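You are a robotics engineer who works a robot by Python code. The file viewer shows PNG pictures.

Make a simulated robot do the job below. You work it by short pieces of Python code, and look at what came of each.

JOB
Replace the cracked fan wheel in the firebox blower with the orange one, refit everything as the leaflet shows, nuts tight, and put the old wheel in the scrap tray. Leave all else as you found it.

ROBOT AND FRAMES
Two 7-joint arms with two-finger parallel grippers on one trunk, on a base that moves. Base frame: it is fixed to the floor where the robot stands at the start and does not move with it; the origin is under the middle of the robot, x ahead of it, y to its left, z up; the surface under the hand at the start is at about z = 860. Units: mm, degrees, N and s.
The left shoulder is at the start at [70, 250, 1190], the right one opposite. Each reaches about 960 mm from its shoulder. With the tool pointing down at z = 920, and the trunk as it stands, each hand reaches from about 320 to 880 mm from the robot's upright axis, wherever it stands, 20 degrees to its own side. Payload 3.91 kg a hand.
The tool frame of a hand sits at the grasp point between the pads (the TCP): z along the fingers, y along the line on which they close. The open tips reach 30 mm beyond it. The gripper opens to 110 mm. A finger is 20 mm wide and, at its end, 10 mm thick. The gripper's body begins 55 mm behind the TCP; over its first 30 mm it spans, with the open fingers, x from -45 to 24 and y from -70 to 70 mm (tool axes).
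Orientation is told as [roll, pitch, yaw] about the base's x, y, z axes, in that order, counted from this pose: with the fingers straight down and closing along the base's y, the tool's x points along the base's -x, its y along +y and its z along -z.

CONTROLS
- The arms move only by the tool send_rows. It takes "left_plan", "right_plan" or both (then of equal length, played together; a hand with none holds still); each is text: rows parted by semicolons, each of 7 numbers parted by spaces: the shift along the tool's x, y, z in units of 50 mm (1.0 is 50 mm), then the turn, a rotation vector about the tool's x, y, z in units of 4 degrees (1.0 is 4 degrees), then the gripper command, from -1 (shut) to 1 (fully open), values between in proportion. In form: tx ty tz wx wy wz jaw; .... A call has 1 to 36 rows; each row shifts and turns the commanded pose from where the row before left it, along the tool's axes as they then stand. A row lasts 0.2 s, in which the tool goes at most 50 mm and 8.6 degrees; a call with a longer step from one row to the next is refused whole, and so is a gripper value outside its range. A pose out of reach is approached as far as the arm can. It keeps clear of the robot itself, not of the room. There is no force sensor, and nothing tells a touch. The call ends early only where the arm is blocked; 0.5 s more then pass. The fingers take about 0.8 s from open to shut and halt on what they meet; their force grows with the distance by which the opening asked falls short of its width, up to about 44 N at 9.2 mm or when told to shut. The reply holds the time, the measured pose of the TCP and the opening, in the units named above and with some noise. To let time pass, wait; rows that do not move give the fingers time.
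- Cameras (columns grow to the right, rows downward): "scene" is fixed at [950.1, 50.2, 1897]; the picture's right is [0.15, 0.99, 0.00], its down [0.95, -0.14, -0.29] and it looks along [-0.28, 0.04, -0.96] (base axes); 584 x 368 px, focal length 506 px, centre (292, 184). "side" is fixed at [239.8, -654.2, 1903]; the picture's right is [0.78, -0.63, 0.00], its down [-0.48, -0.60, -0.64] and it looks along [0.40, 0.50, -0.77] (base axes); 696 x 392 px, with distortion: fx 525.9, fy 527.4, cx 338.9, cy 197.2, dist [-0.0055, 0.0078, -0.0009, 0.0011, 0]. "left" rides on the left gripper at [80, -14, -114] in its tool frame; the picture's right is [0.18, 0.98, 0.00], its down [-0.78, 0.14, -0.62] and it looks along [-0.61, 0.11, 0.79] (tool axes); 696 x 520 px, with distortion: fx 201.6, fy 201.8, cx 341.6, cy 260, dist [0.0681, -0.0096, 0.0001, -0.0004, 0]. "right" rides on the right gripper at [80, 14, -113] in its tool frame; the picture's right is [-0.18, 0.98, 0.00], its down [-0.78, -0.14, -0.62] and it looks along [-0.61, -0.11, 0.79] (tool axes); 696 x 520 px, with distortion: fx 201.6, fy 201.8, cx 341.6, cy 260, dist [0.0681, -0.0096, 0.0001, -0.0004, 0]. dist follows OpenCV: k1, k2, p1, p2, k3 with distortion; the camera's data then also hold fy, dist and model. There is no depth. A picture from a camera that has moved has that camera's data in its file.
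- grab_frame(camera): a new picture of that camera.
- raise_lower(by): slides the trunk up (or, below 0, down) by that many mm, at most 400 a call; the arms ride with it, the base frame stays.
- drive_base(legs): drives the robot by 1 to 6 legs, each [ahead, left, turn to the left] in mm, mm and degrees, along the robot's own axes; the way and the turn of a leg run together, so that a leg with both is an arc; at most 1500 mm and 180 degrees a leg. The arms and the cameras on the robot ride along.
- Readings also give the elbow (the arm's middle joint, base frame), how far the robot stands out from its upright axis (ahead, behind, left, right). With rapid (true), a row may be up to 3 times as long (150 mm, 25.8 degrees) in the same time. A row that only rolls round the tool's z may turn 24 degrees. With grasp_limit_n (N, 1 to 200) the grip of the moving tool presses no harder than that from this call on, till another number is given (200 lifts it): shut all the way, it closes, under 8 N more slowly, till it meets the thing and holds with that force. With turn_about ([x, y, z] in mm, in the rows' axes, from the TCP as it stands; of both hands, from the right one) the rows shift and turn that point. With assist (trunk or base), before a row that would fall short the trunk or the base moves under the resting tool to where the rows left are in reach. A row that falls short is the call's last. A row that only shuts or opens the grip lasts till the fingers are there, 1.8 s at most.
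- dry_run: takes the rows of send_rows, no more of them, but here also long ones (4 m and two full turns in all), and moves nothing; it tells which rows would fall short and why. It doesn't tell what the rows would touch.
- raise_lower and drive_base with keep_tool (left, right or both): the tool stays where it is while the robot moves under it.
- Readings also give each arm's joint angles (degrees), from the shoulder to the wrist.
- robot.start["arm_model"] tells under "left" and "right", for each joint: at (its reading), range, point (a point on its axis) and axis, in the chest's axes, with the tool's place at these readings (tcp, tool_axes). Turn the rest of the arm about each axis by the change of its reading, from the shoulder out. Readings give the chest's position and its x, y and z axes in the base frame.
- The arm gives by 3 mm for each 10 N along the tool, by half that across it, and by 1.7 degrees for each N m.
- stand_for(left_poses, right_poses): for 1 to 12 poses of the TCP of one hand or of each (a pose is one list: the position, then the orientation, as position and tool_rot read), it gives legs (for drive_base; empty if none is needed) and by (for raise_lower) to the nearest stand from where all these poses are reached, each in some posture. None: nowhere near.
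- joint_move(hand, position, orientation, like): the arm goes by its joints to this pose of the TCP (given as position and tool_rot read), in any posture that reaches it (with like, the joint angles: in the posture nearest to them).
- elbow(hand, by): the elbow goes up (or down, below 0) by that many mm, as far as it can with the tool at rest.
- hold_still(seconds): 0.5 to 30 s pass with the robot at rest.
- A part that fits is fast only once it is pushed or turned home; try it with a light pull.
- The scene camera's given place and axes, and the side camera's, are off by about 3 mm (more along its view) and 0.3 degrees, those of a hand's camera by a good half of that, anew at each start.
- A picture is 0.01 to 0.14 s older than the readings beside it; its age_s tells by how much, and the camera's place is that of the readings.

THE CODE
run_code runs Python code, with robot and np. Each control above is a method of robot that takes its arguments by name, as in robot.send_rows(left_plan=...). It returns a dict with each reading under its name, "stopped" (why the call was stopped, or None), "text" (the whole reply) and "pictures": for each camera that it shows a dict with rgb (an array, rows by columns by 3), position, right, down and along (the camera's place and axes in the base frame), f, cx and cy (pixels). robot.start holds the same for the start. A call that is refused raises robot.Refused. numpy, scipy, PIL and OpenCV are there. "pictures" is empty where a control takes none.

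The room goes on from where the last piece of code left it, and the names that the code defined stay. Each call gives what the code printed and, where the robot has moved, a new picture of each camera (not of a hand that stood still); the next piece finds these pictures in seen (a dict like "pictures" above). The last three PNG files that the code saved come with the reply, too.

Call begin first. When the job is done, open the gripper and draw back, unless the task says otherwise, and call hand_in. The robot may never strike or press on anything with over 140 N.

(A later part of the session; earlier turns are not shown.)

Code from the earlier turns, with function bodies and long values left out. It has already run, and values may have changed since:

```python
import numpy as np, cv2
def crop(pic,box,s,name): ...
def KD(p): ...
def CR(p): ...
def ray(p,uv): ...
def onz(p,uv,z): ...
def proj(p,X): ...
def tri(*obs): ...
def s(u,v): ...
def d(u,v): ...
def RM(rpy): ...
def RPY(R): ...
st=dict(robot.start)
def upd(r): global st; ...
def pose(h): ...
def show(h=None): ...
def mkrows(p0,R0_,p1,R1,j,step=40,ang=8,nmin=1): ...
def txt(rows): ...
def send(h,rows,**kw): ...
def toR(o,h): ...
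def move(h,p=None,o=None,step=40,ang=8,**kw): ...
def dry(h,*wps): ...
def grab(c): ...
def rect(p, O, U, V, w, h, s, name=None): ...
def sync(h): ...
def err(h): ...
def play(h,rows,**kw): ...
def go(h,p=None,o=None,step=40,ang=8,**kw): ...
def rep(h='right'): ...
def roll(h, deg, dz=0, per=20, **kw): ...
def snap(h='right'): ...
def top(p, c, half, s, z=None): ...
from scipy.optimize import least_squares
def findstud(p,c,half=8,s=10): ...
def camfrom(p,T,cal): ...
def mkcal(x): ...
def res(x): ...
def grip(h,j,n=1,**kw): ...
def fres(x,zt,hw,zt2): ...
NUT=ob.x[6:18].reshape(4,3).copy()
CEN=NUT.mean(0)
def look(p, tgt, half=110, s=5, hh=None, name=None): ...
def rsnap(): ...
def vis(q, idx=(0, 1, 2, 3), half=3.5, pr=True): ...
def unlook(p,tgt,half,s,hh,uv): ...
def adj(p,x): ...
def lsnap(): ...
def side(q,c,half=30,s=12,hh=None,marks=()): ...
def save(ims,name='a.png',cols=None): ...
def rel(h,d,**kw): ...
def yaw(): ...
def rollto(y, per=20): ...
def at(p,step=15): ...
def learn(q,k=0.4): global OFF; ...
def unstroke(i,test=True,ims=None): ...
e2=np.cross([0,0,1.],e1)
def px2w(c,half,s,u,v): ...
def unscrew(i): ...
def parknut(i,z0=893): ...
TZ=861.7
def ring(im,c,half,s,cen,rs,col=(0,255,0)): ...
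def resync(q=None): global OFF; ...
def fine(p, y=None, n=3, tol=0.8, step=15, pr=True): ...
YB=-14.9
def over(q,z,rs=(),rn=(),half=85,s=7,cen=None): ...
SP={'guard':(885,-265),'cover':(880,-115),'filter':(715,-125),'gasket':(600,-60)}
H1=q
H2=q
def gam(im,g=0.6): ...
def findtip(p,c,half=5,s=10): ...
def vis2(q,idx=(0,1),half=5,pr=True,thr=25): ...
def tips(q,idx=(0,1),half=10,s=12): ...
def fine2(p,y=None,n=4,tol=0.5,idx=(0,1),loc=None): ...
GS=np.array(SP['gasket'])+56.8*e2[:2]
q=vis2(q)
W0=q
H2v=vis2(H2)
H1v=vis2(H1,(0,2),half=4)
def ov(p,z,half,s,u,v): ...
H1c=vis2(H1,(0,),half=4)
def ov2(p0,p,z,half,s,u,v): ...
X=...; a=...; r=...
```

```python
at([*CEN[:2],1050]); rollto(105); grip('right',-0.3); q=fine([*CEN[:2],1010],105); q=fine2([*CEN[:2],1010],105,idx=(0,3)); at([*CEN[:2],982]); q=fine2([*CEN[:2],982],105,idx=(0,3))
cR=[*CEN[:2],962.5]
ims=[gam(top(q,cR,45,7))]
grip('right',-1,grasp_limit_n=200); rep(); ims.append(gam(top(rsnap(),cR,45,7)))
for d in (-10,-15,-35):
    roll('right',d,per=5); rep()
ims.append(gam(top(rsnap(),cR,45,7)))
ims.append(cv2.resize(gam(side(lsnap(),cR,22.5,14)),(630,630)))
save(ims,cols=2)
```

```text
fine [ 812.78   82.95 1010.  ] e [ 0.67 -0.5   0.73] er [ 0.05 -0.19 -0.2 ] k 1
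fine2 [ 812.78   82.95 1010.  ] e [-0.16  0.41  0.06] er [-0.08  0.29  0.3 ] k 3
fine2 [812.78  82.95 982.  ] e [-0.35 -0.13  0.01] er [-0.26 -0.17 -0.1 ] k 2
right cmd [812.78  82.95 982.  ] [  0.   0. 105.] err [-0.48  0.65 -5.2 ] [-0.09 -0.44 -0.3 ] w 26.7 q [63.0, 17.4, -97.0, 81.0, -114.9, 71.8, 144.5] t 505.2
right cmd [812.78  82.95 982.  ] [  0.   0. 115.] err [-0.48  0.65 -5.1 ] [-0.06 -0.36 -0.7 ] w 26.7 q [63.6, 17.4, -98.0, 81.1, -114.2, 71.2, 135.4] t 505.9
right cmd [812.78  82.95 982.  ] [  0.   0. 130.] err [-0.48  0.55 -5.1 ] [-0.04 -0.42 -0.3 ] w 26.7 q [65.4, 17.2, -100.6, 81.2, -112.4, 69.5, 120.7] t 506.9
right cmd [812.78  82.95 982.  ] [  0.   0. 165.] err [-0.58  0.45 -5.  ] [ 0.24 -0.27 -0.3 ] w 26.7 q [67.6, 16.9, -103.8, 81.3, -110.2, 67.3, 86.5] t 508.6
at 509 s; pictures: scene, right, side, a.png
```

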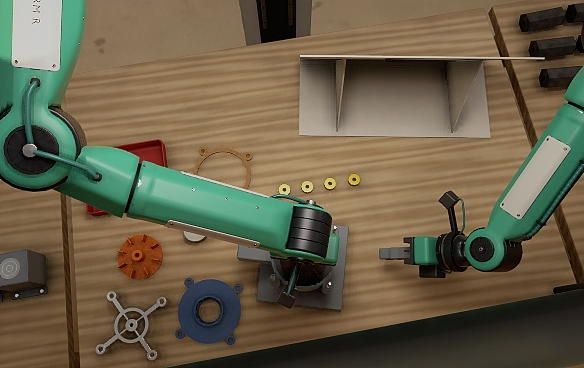

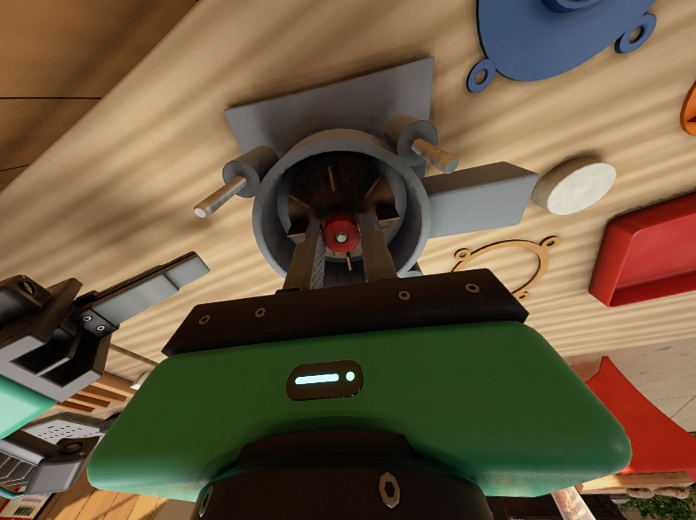

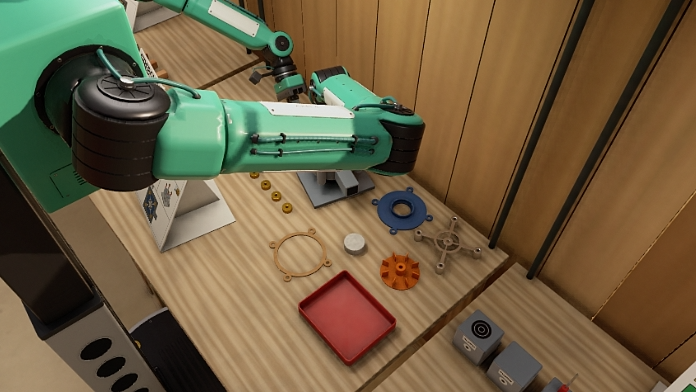

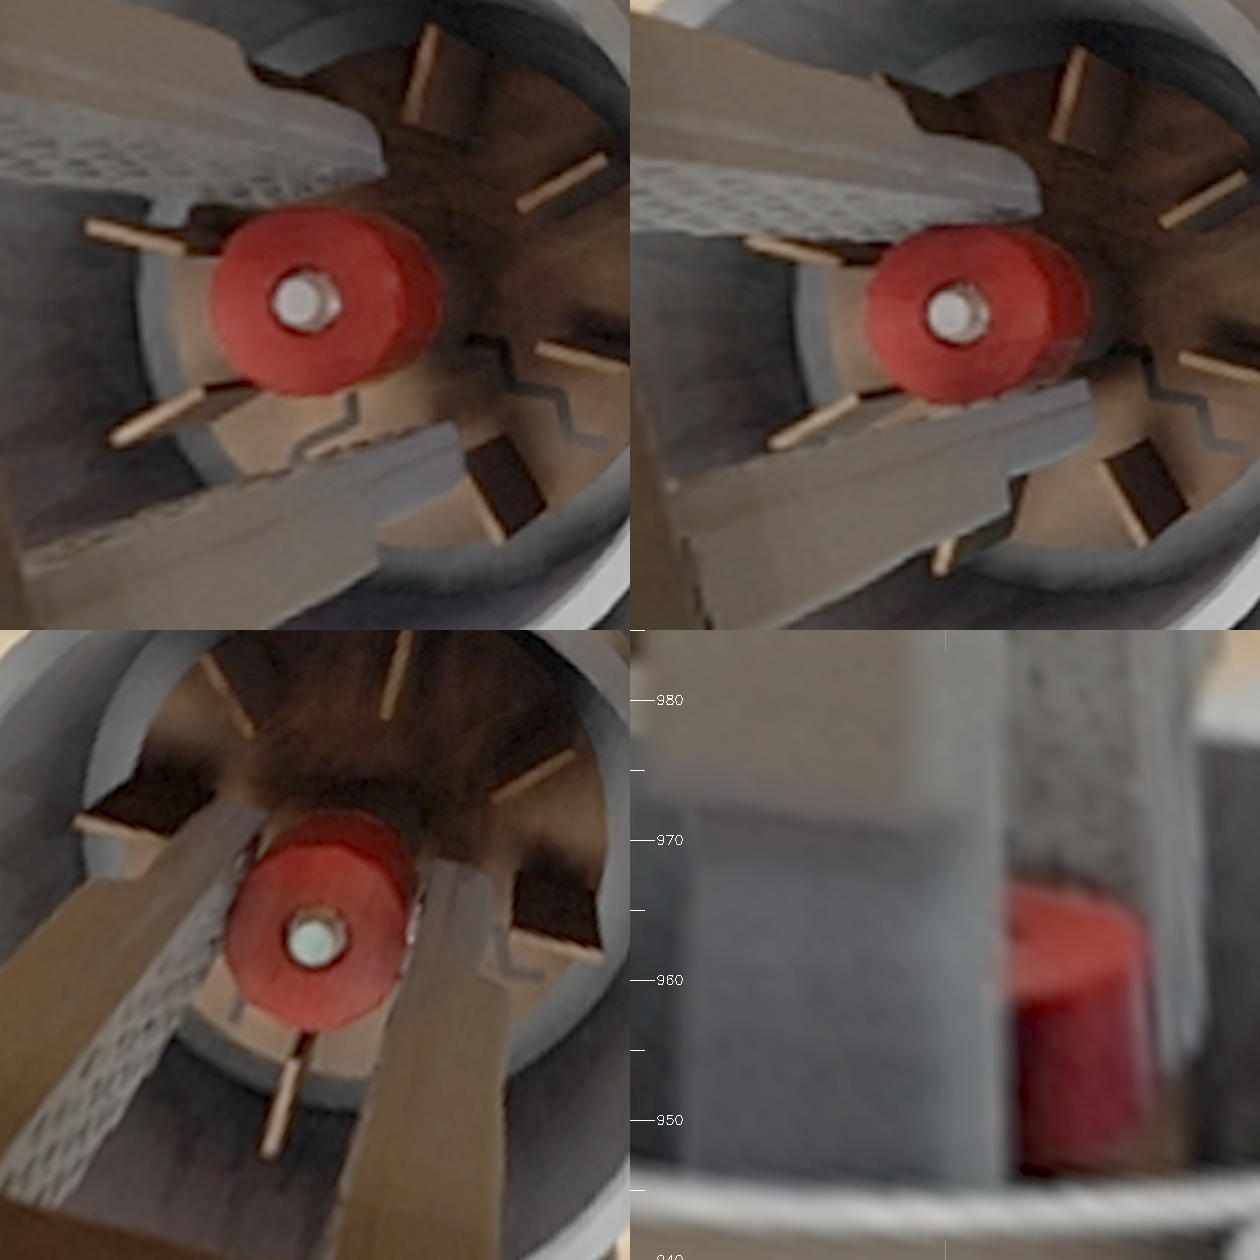

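```python
grip('right',-0.33); resync(); q=fine([*CEN[:2],981],165)
rturn=60/360; ims=[]
def redstroke(test):
    global rturn
    z=981+rturn*1.25
    rollto(105); at([*CEN[:2],z]); q=rsnap(); learn(q); e=q['tcp']-[*CEN[:2],z]
    grip('right',-1); w0=st['right_gripper_width']
    roll('right',-180,per=15); rel('right',[0,0,0.7]); ims.append(gam(side(lsnap(),[*CEN[:2],962],22,7),0.7))
    roll('right',-90,per=15); rturn+=0.75; w1=st['right_gripper_width']; dz=0
    if test:
        a=rsnap()['tcp']; rel('right',[0,0,4.5]); dz=rsnap()['tcp'][2]-a[2]
    print('red turns %.2f'%rturn,'e',e,'w',w0,w1,'pull dz %.1f'%dz,'t',st['time'])
    if dz>2.6: return True
    if test: rel('right',[0,0,-4.5])
    grip('right',-0.3); return False
for k in range(6):
    if redstroke(rturn>1): print('free?'); break
ims.append(gam(side(lsnap(),[*CEN[:2],962],22,7),0.7)); save(ims,cols=4); rep()
```

```text
fine [812.78  82.95 981.  ] e [-0.77  0.03 -1.07] er [ 0.12  0.07 -0.1 ] k 2
red turns 0.92 e [-0.65 -1.04 -0.1 ] w 26.7 26.7 pull dz 0.0 t 517.7
red turns 1.67 e [-0.18 -0.01  0.25] w 26.6 26.6 pull dz 0.0 t 527.5
red turns 2.42 e [ 0.68 -1.17 -1.53] w 26.5 26.5 pull dz 0.1 t 537.5
red turns 3.17 e [-1.1   0.24 -0.82] w 26.7 26.7 pull dz -0.0 t 548.1
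red turns 3.92 e [ 0.66 -0.89  0.25] w 26.6 26.6 pull dz 0.0 t 558.9
red turns 4.67 e [0.58 0.18 0.59] w 26.7 26.7 pull dz 4.6 t 570.0
free?
right cmd [813.02  84.11 991.87] [ 0.  0. 15.] err [ 0.28 -0.71 -0.97] [-0.19 -0.05 -0.5 ] w 26.7 q [79.8, 12.8, -120.2, 82.3, -97.2, 56.8, -120.0] t 570.0
at 570 s; pictures: scene, right, side, a.png
```

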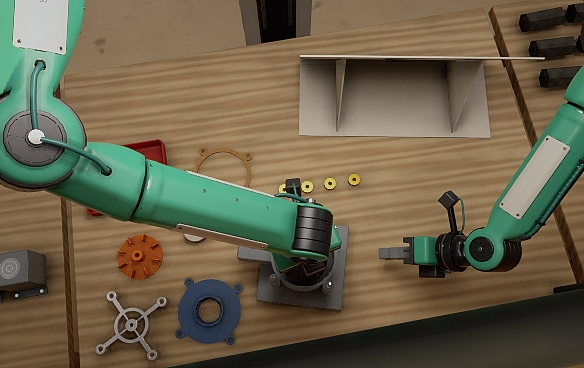

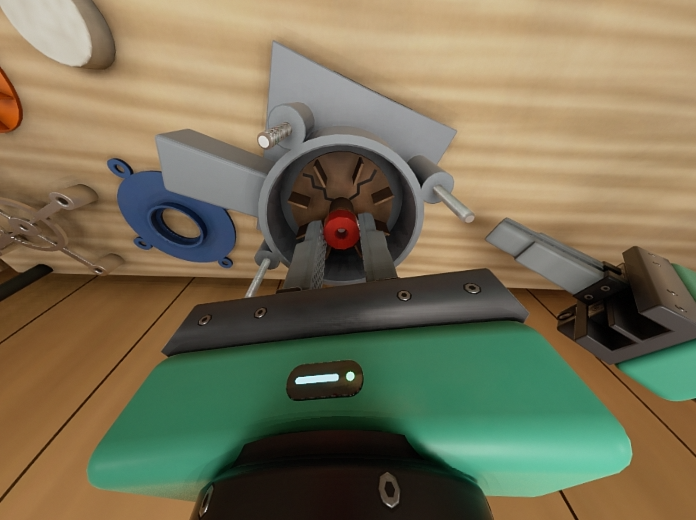

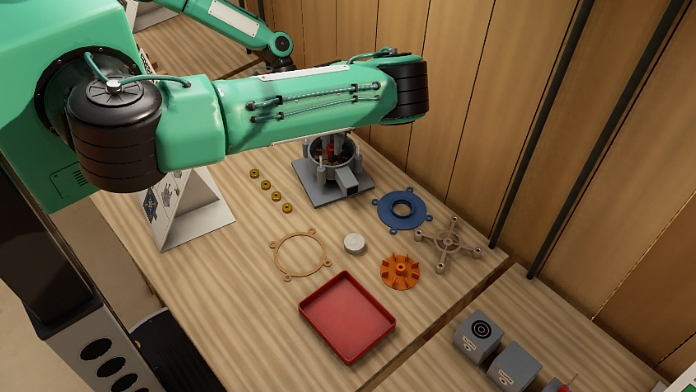

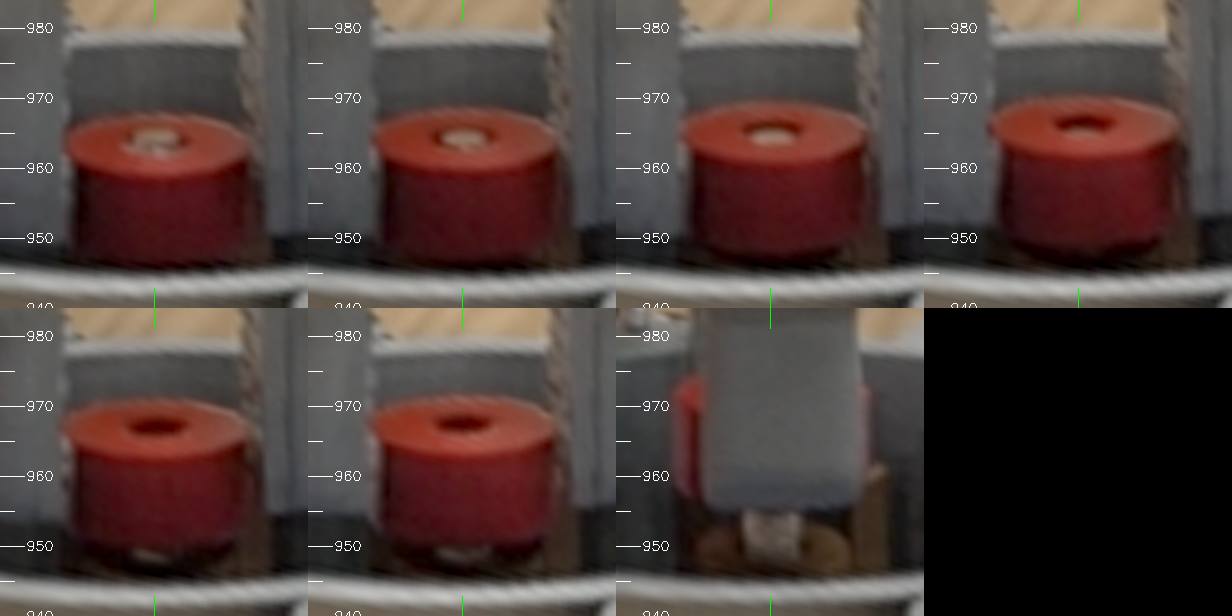

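```python
rel('right',[0,0,15],step=5); rel('right',[0,0,20],step=10); rollto(285); l=lsnap(); print(rsnap()['tcp']); a=gam(side(l,[*CEN[:2],980],40,10,40),0.8)
rel('right',[0,0,50],step=20); rollto(345); RP=(600,-60)
at([*RP,1075],step=35); at([*RP,925],step=30); q=fine([*RP,903],YB)
for z in (897,894.5,893):
    at([*RP,z],step=3); print(z,rsnap()['tcp'])
grip('right',-0.25); at([*RP,930]); q=rsnap(); b=top(q,[*RP,TZ+14],40,10); save([a,b])
at([*RP,1075],step=40); at([*CEN[:2],1075],step=40); q=fine([CEN[0]+50,CEN[1]-13,1045],YB); W1=q; q=fine([*CEN[:2],1020],YB); q=vis2(q); W2=q
save([gam(over(W1,948.5,[11.5],[],s=14,half=25)),gam(over(W2,948.5,[11.5],[],s=14,half=25))],'b.png'); save([gam(side(lsnap(),[*CEN[:2],960],40,14,20))],'c.png')
```

```text
[ 812.79   81.96 1026.06]
fine [600. -60. 903.] e [-0.16  0.37 -0.47] er [ 0.19 -0.05 -0.3 ] k 0
897 [599.24 -58.15 896.46]
894.5 [599.34 -57.8  893.81]
893 [599.04 -58.08 893.18]
fine [ 862.78   69.95 1045.  ] e [-0.71 -0.04 -0.62] er [ 0.03  0.1  -0.2 ] k 1
fine [ 812.78   82.95 1020.  ] e [ 0.69  0.11 -0.52] er [ 0.03  0.1  -0.2 ] k 1
 vis2 [(0, 77), (1, 97)] corr [ 0.32 -0.66  1.86] res [-0.1  0.2  0.  -0.1] tcp [ 813.79   82.41 1021.34]
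at 592 s; pictures: scene, right, side, a.png, b.png, c.png
```

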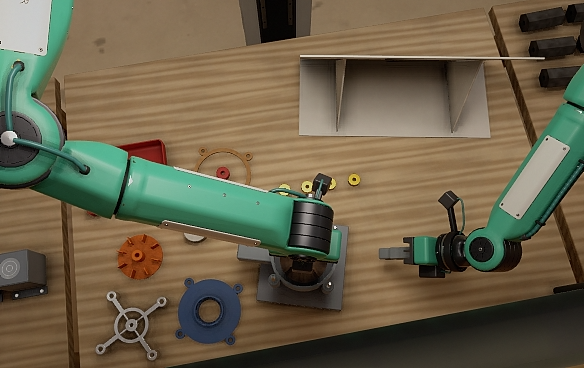

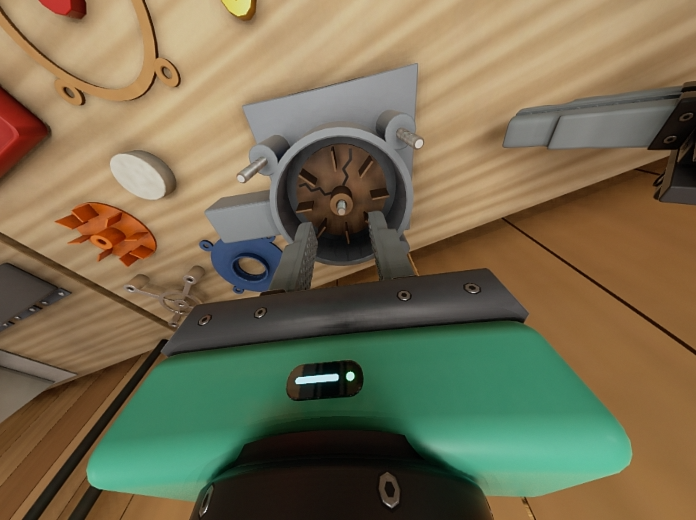

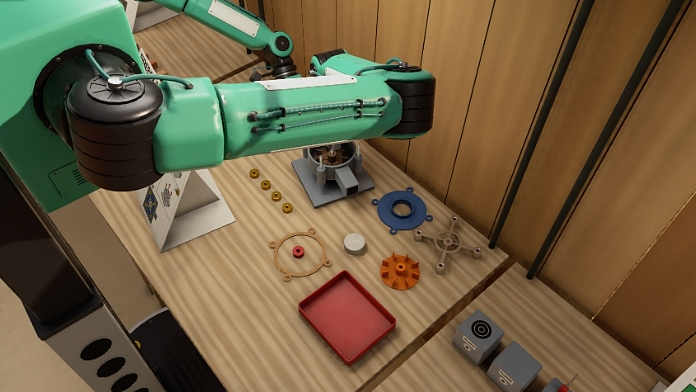

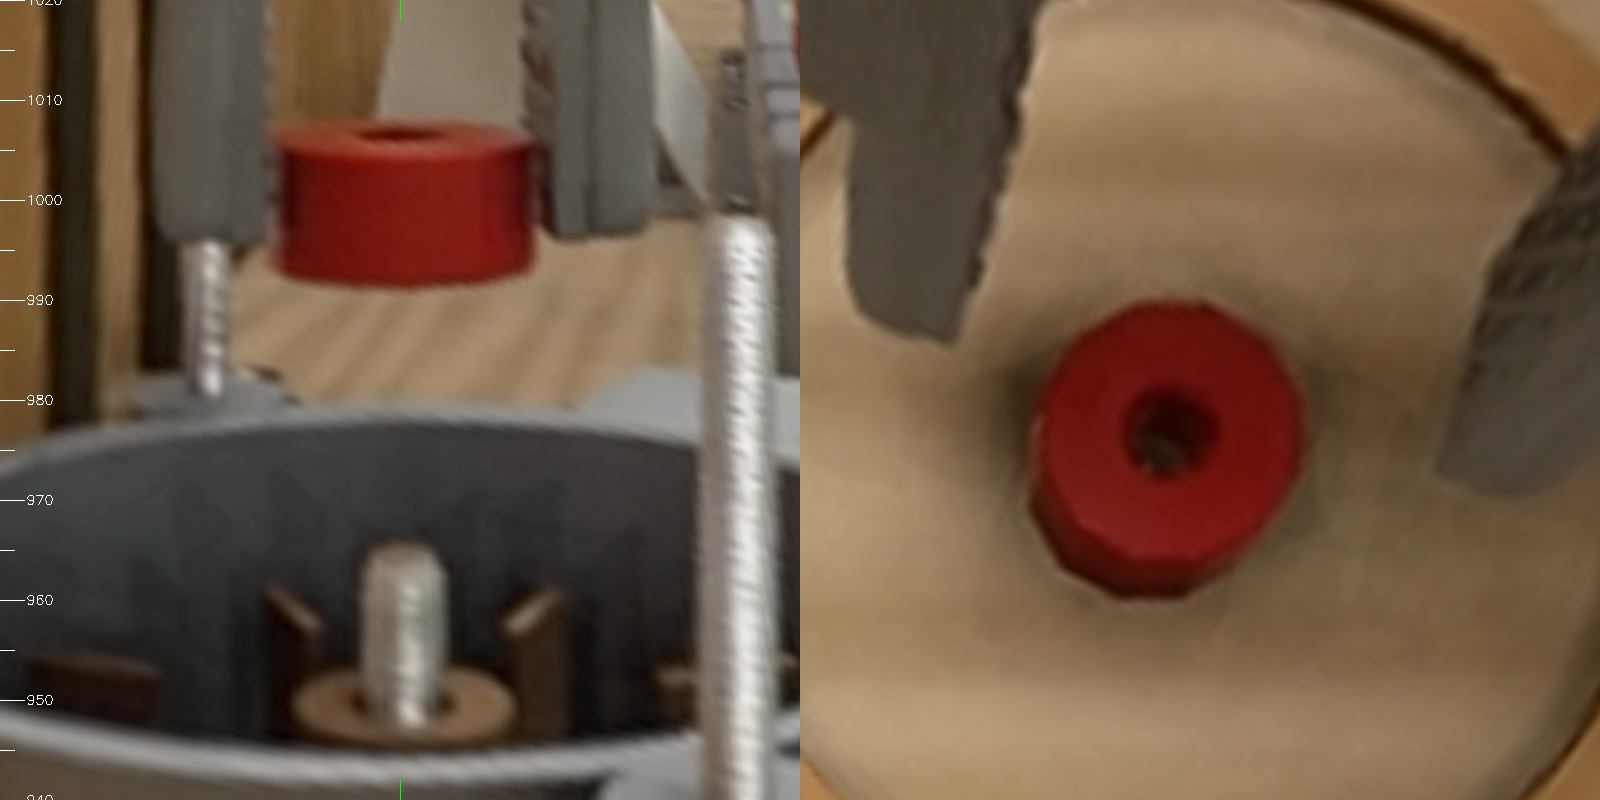

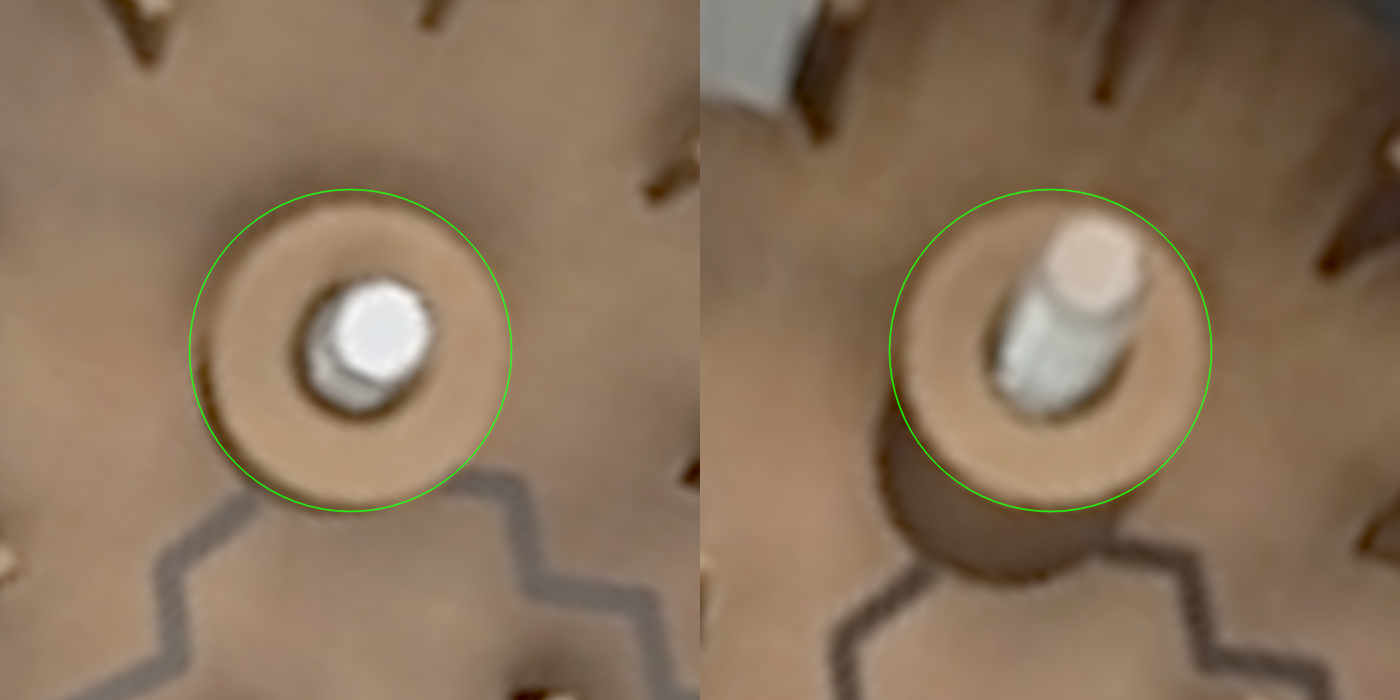

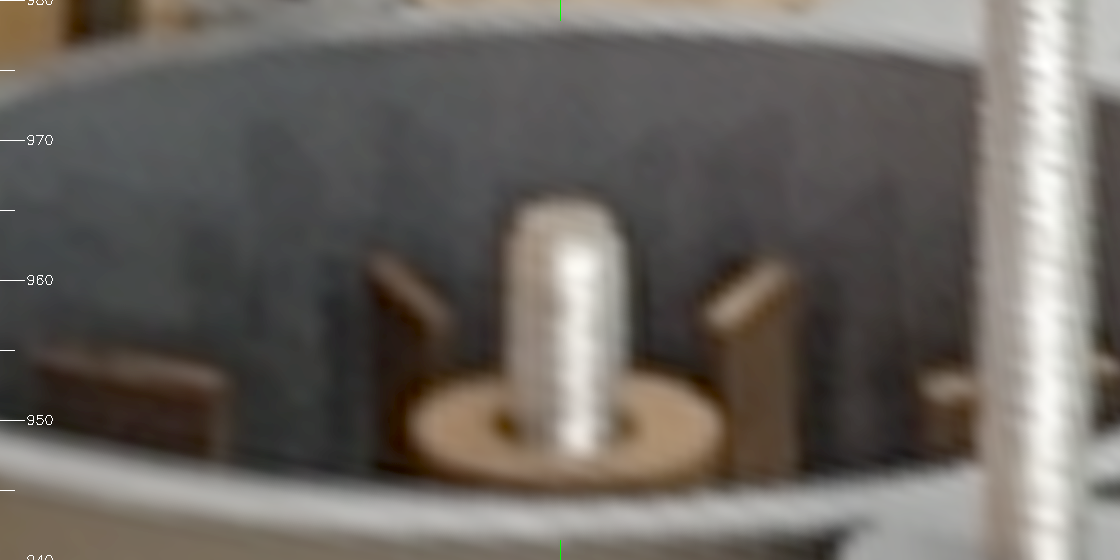

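```python
def vis2(q,idx=(0,1),half=4.5,pr=True,thr=40):
    ds=[]
    q0=dict(q); q0['position']=q['position']+[0,0,1.4]; q0['tcp']=q['tcp']+[0,0,1.4]; q=q0
    for i in idx:
        uv=proj(q,NUT[i])
        if not(10<uv[0]<686 and 10<uv[1]<262): continue
        X,uv,sc=findtip(q,NUT[i],half)
        if sc>thr: ds.append((i,uv,sc))
    if not ds: print(' vis2: no tips'); return q
    def rs(d):
        qq=dict(q); qq['position']=q['position']+d
        return np.r_[np.concatenate([(proj(qq,NUT[i])-uv)/0.25 for i,uv,_ in ds]),d/0.8]
    o=least_squares(rs,np.zeros(3))
    if np.abs(o.fun[:-3]*.25).max()>0.7 or np.abs(o.x).max()>3: print(' vis2 REJECTED',o.x,o.fun[:-3]*.25); return q
    q=dict(q);q['position']=q['position']+o.x;q['tcp']=q['tcp']+o.x
    if pr: print(' vis2',[(i,int(sc)) for i,_,sc in ds],'corr',o.x,'res',np.round(o.fun[:-3]*.25,1),'tcp',q['tcp'])
    return q
grip('right',-0.47); fine2([*CEN[:2],990],YB); q=fine2([*CEN[:2],966],YB)
a=gam(top(q,[*CEN[:2],949.5],50,7))
grip('right',-1); rep(); WG=vis2(rsnap())
rel('right',[0,0,6],step=2); q=vis2(rsnap()); b=gam(top(q,[*CEN[:2],955.5],50,7)); rep()
save([a,b]); save([gam(side(lsnap(),[*CEN[:2],970],70,9,35))],'b.png')
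```

```text
fine2 [812.78  82.95 990.  ] e [ 0.48 -0.    0.11] er [0.03 0.1  0.1 ] k 3
fine2 [812.78  82.95 966.  ] e [-0.29 -0.4  -0.73] er [ 0.36 -0.2  -0.2 ] k 3
right cmd [812.78  82.95 966.  ] [  0.    0.  -14.9] err [-1.58  0.35 -2.4 ] [ 0.26 -0.17 -0.2 ] w 20.8 q [72.5, 13.8, -114.0, 78.8, -103.6, 59.5, -92.5] t 598.0
 vis2 [(0, 75)] corr [ 0.96 -0.07  0.21] res [0. 0.] tcp [812.85  82.98 965.2 ]
 vis2 [(0, 72)] corr [0.97 0.02 0.12] res [0. 0.] tcp [812.76  82.72 970.8 ]
right cmd [812.78  82.95 972.  ] [  0.    0.  -14.9] err [-1.08  0.35 -2.6 ] [ 0.26 -0.17 -0.2 ] w 20.8 q [73.0, 14.1, -113.8, 79.6, -103.4, 60.0, -92.2] t 599.0
at 599 s; pictures: scene, right, side, a.png, b.png
```

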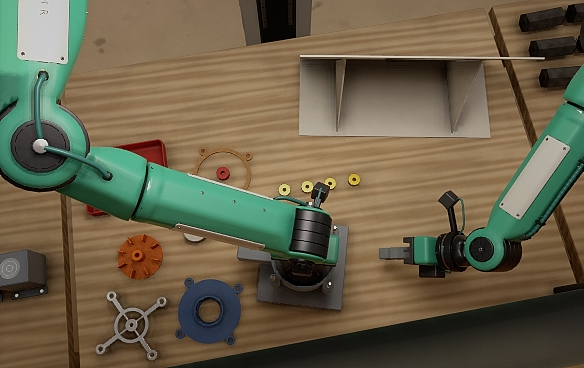

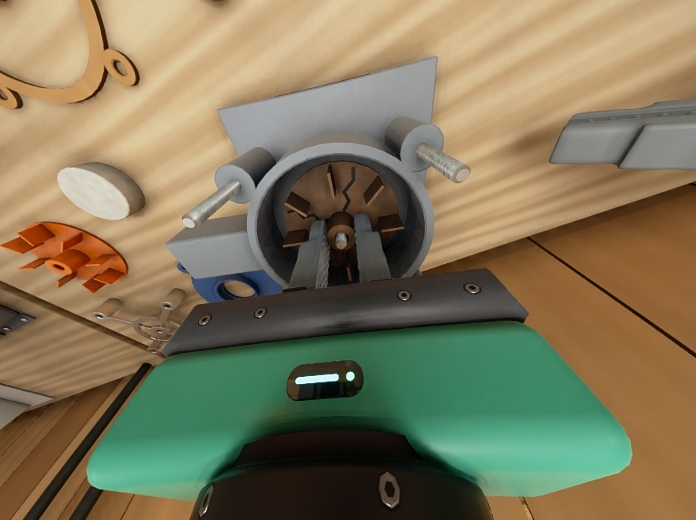

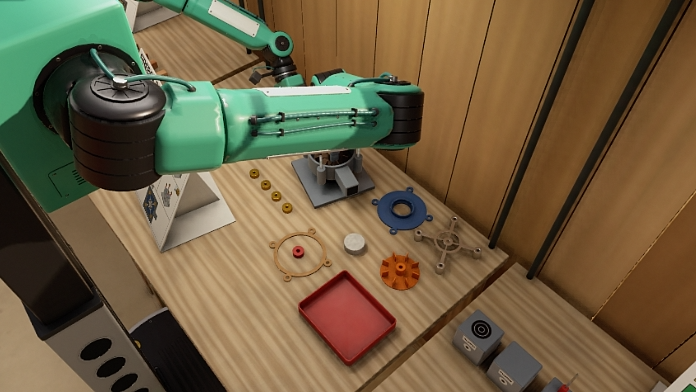

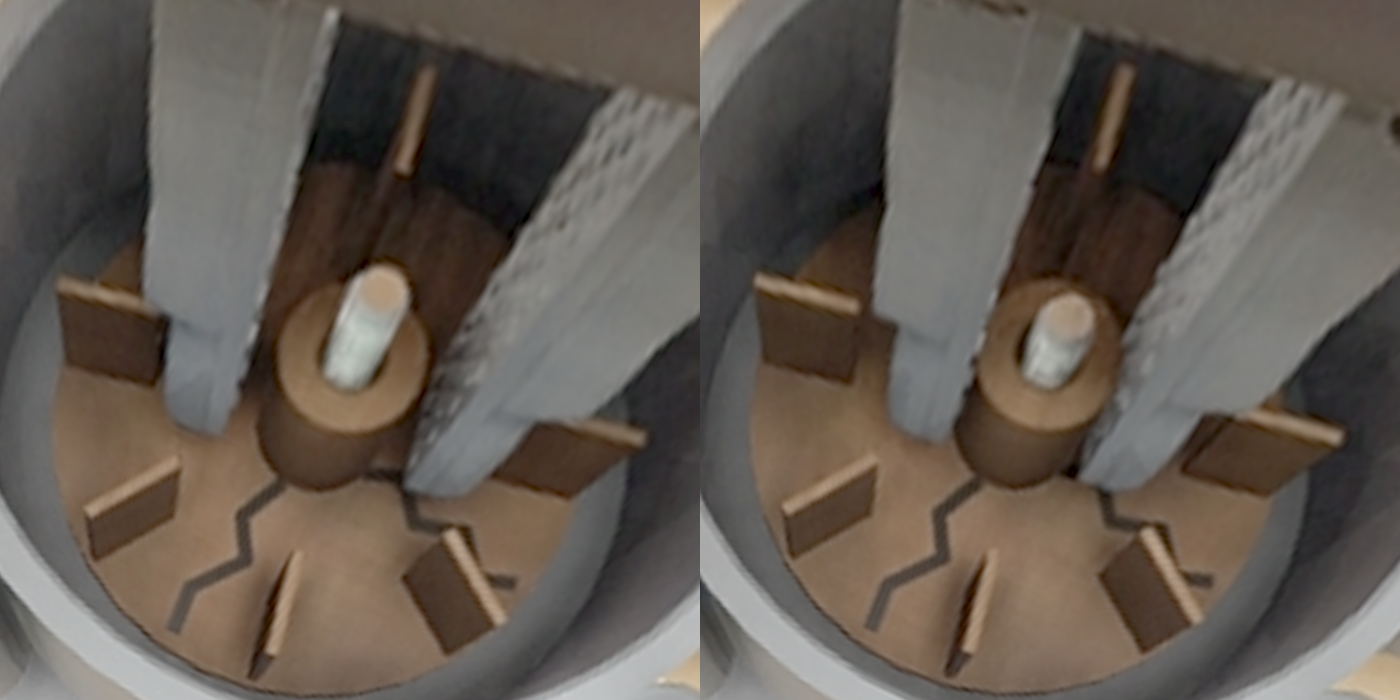

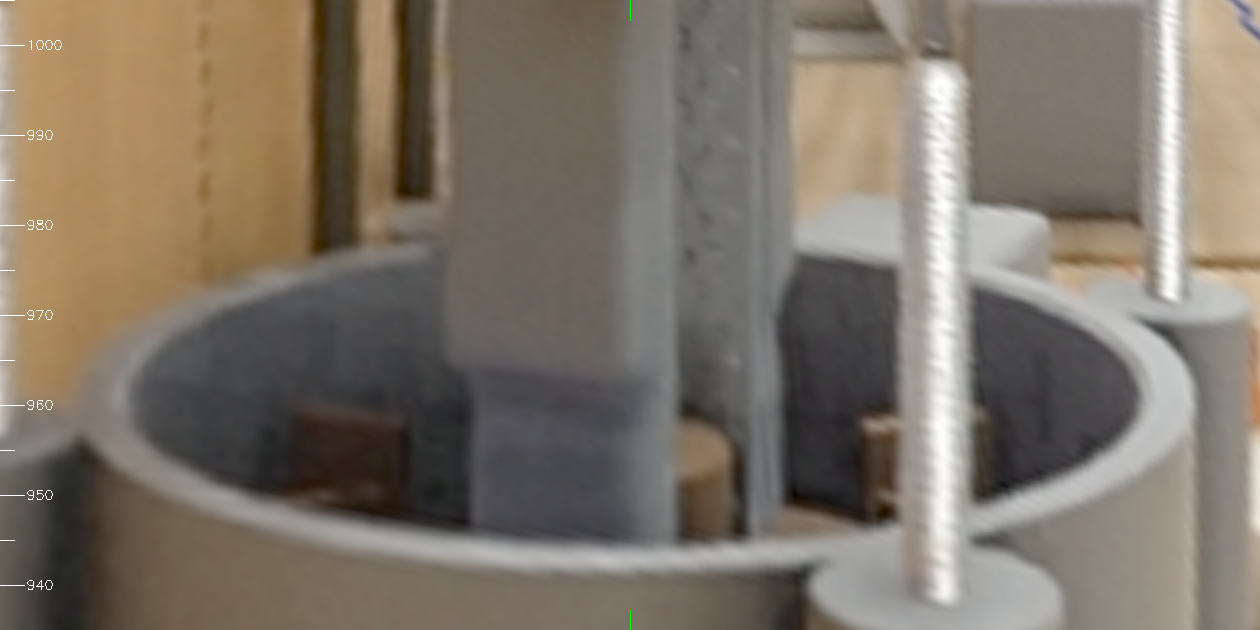

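```python
rel('right',[0,0,20],step=3); print(rsnap()['tcp']); rel('right',[0,0,28],step=4); q=vis2(rsnap()); OW=q
a=gam(side(lsnap(),[*CEN[:2],985],70,9,40),0.8)
rel('right',[0,0,55],step=15); rep(); save([a])
r=dry('right',([650,290,1080],[0,0,YB-100]),([650,290,1080],[0,0,YB-200]),([650,290,1080],[0,0,105]),([650,290,903],[0,0,105]))
```

```text
[811.47  84.07 990.38]
 vis2 [(0, 75), (1, 90)] corr [-0.05 -0.95 -0.52] res [ 0.1  0.2 -0.1 -0.2] tcp [ 812.47   84.05 1019.6 ]
right cmd [ 812.78   82.95 1075.  ] [  0.    0.  -14.9] err [-2.18 -0.25 -0.5 ] [ 0.26 -0.17 -0.2 ] w 20.5 q [83.0, 18.0, -111.1, 90.8, -98.0, 66.6, -89.2] t 603.6
every row is in reach
at 604 s; pictures: scene, right, side, a.png
```

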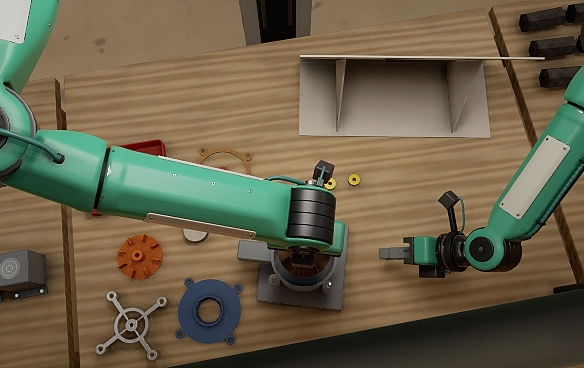

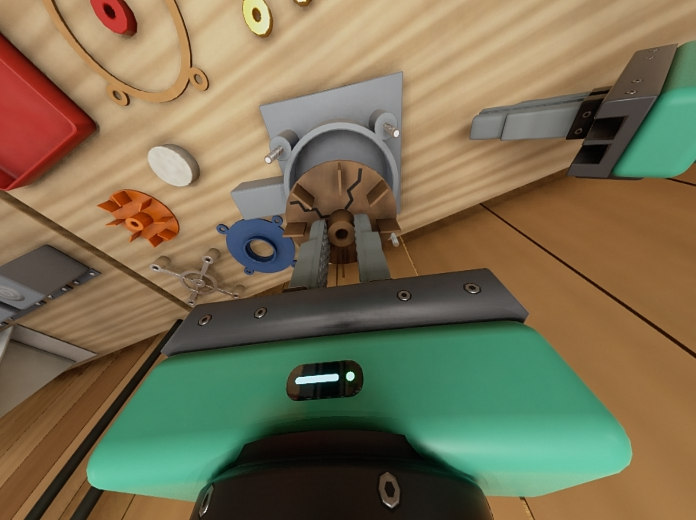

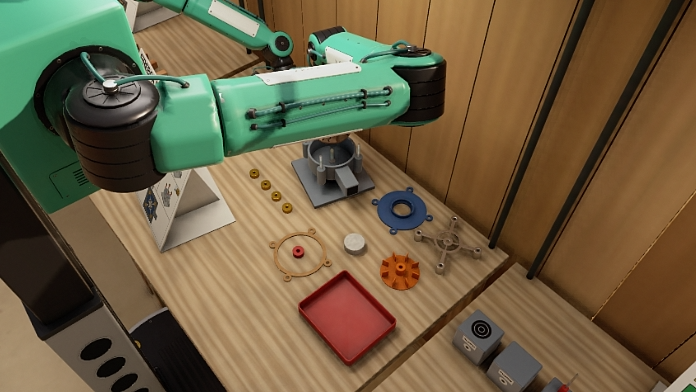

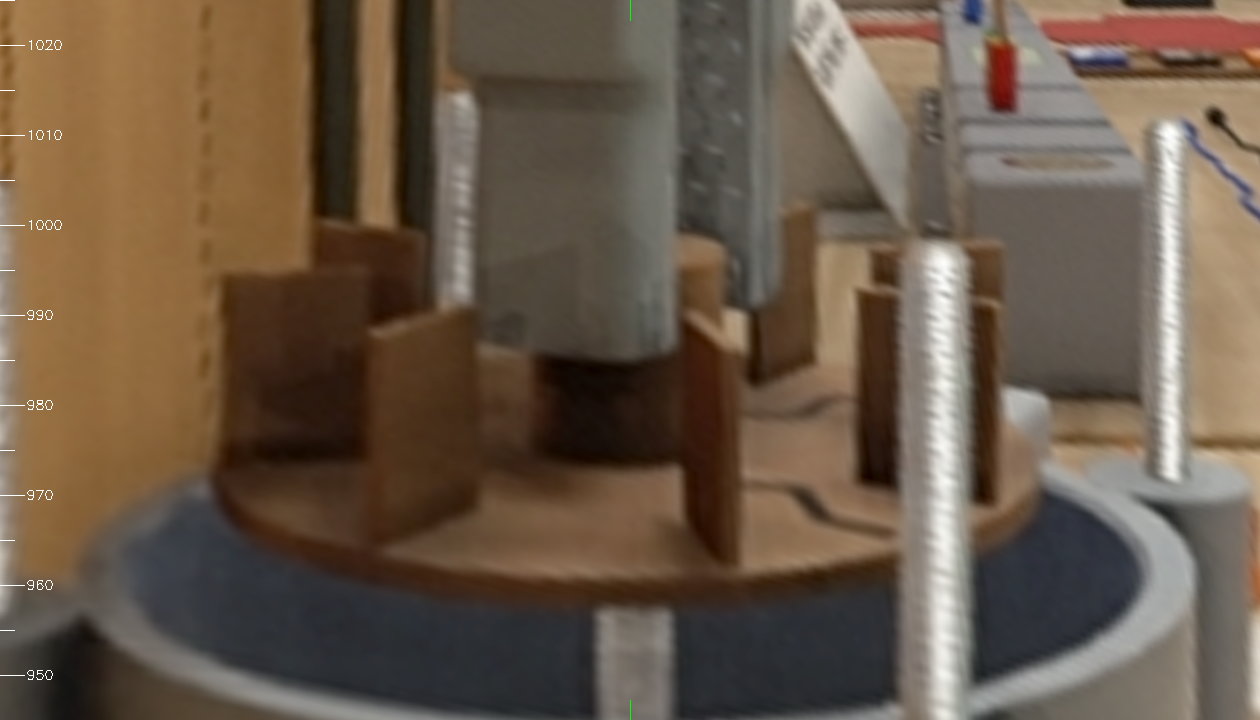

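```python
def hcrop(p,box=(292,190,392,270),s=6): return gam(cv2.resize(np.ascontiguousarray(p['rgb'][box[1]:box[3],box[0]:box[2]]),None,fx=s,fy=s,interpolation=cv2.INTER_CUBIC),0.7)
n1=rsnap(); upd(robot.hold_still(seconds=3)); n2=rsnap(); print(st['right_gripper_width'])
save([hcrop(p) for p in (WG,OW,n1,n2)],cols=2)
```

```text
20.5
at 607 s; pictures: scene, side, a.png
```

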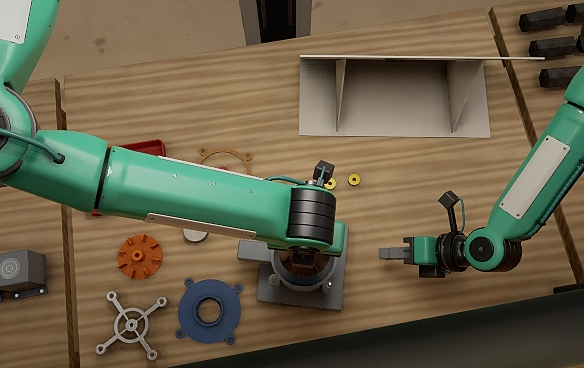

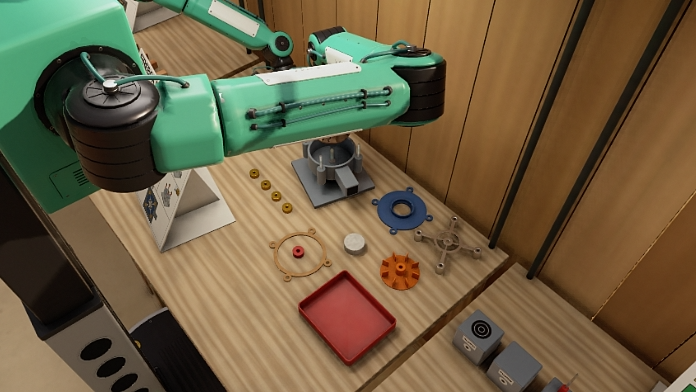

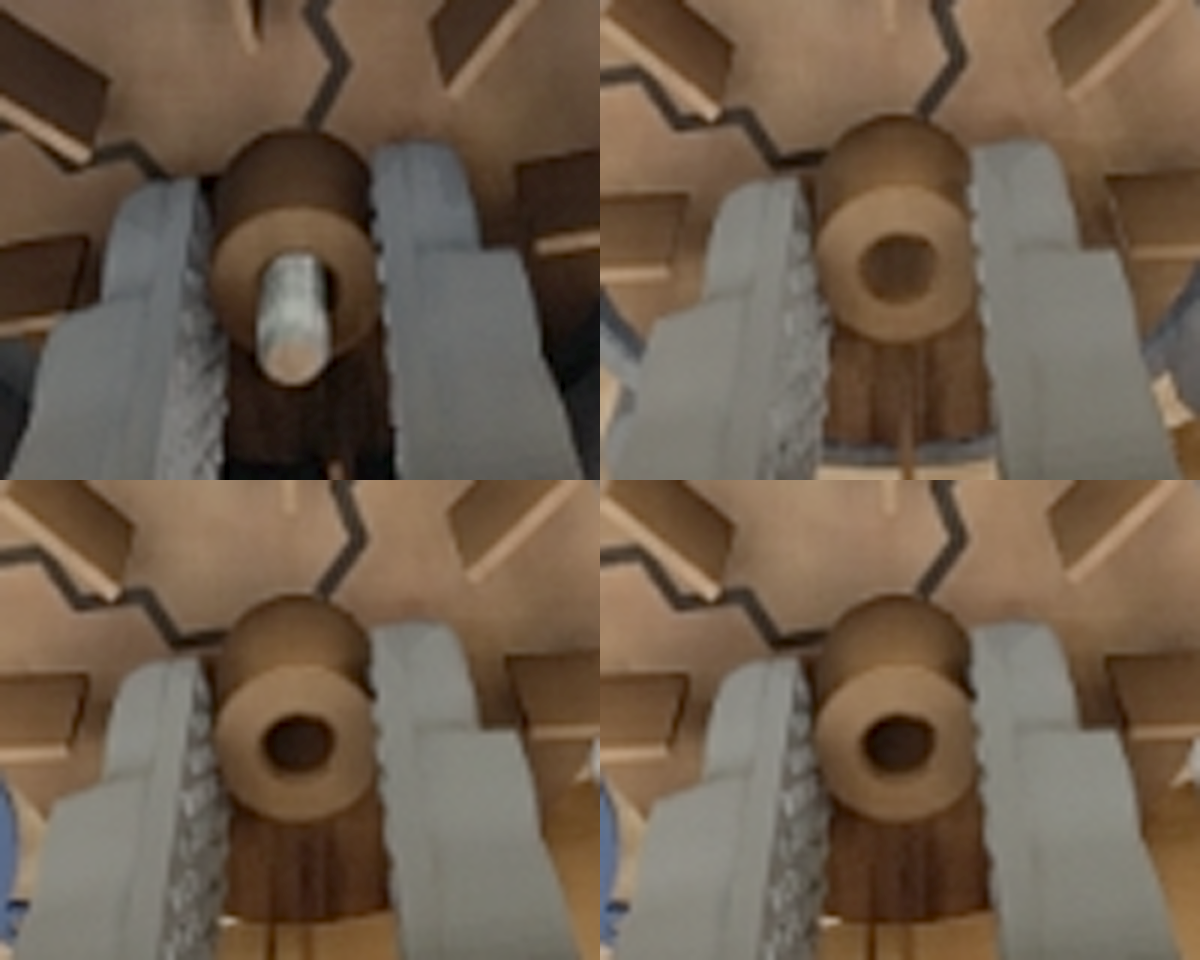

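```python
OP=(650,292)
rollto(105,per=12); at([655,200,1078],step=25); at([*OP,1078],step=25); at([*OP,945],step=25); q=fine([*OP,918],105); show('right')
for z in (910,907.5,906):
    at([*OP,z],step=3); print(z,rsnap()['tcp'])
grip('right',-0.45); at([*OP,950],step=8); q=rsnap(); OWq=q; a=over(q,TZ+25,[11],[],s=6,half=60,cen=OP); save([a])
```

```text
fine [650. 292. 918.] e [ 0.48 -0.82 -0.49] er [ 0.03 -0.1  -0.1 ] k 2
right [649.4, 291.6, 918.3] [-0.1, 0.0, 104.9] w 20.5 q [51.9, -7.9, -103.0, 72.0, -125.5, 73.6, 164.8] el [627.5, -60.4, 1222.5] t 618.1
910 [650.23 292.33 910.61]
907.5 [649.78 292.63 907.81]
906 [650.58 291.53 905.71]
at 623 s; pictures: scene, right, side, a.png
```

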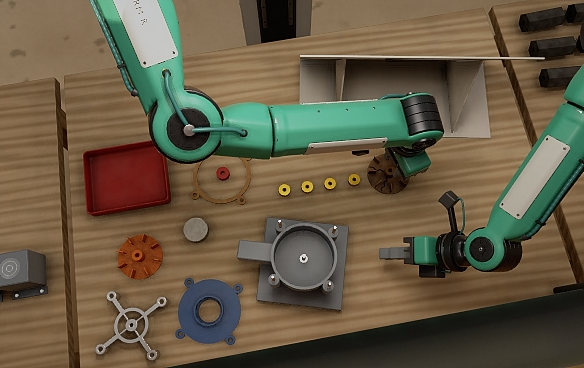

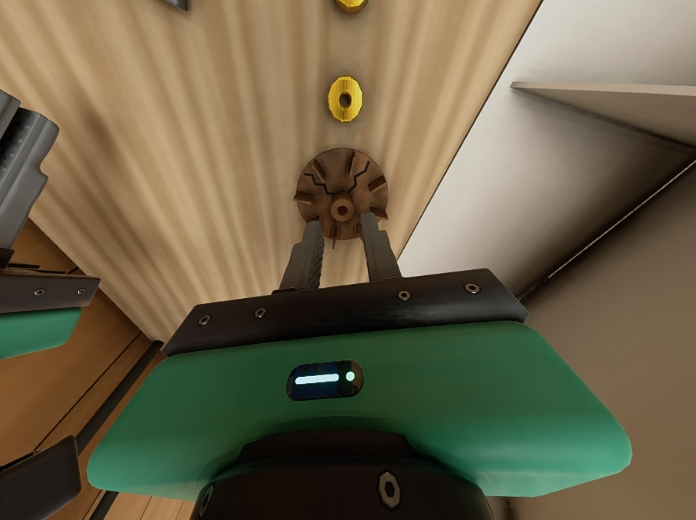

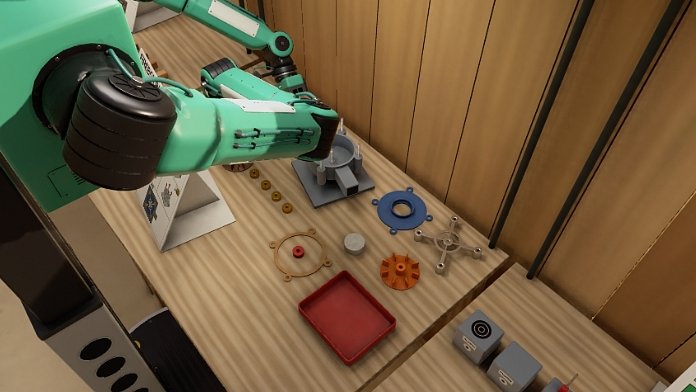

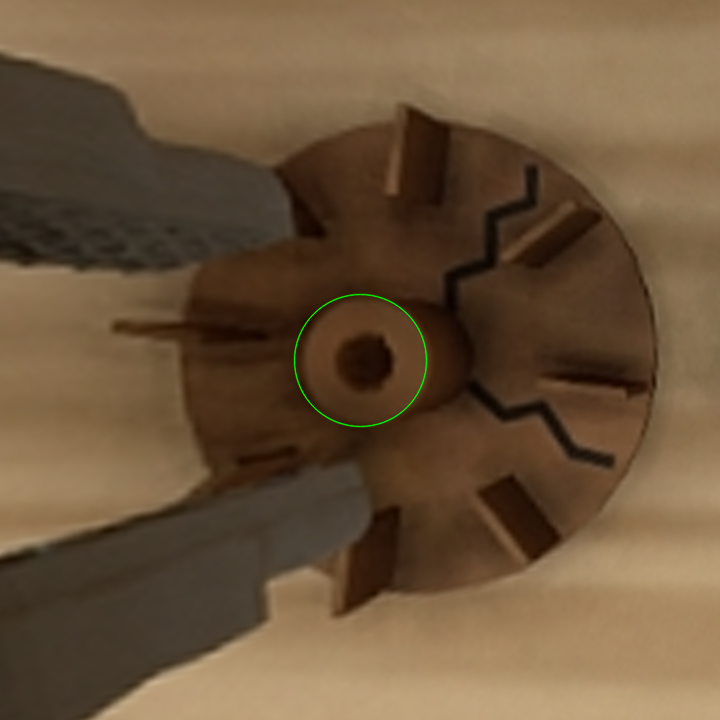

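```python
at([*OP,1078],step=30); at([655,200,1078],step=35); at([*CEN[:2],1078],step=35); rollto(345); q=fine([*CEN[:2],1020],YB); q=vis2(q); E1=q
a=gam(over(q,924,[45],[],s=9,half=65)); save([a])
at([*CEN[:2],1060],step=30); NW=np.array([753.,-247]); at([*NW,1060],step=40); q=fine([*NW,950],YB); O1=q
at([NW[0]+60,NW[1]-16,950]); O2=rsnap(); at([*NW,950])
save([over(O1,TZ+25,[11],[],s=6,half=60,cen=NW),over(O2,TZ+25,[11],[],s=6,half=60,cen=NW)],'b.png')
```

```text
fine [ 812.78   82.95 1020.  ] e [ 0.06 -0.6  -0.31] er [-0.05 -0.19 -0.1 ] k 2
 vis2 [(0, 72), (1, 95)] corr [0.23 0.38 0.07] res [ 0.   0.1 -0.  -0.1] tcp [ 813.07   82.73 1021.16]
fine [ 753. -247.  950.] e [ 0.49 -0.63  0.09] er [-0.07  0.12 -0.2 ] k 2
at 643 s; pictures: scene, right, side, a.png, b.png
```

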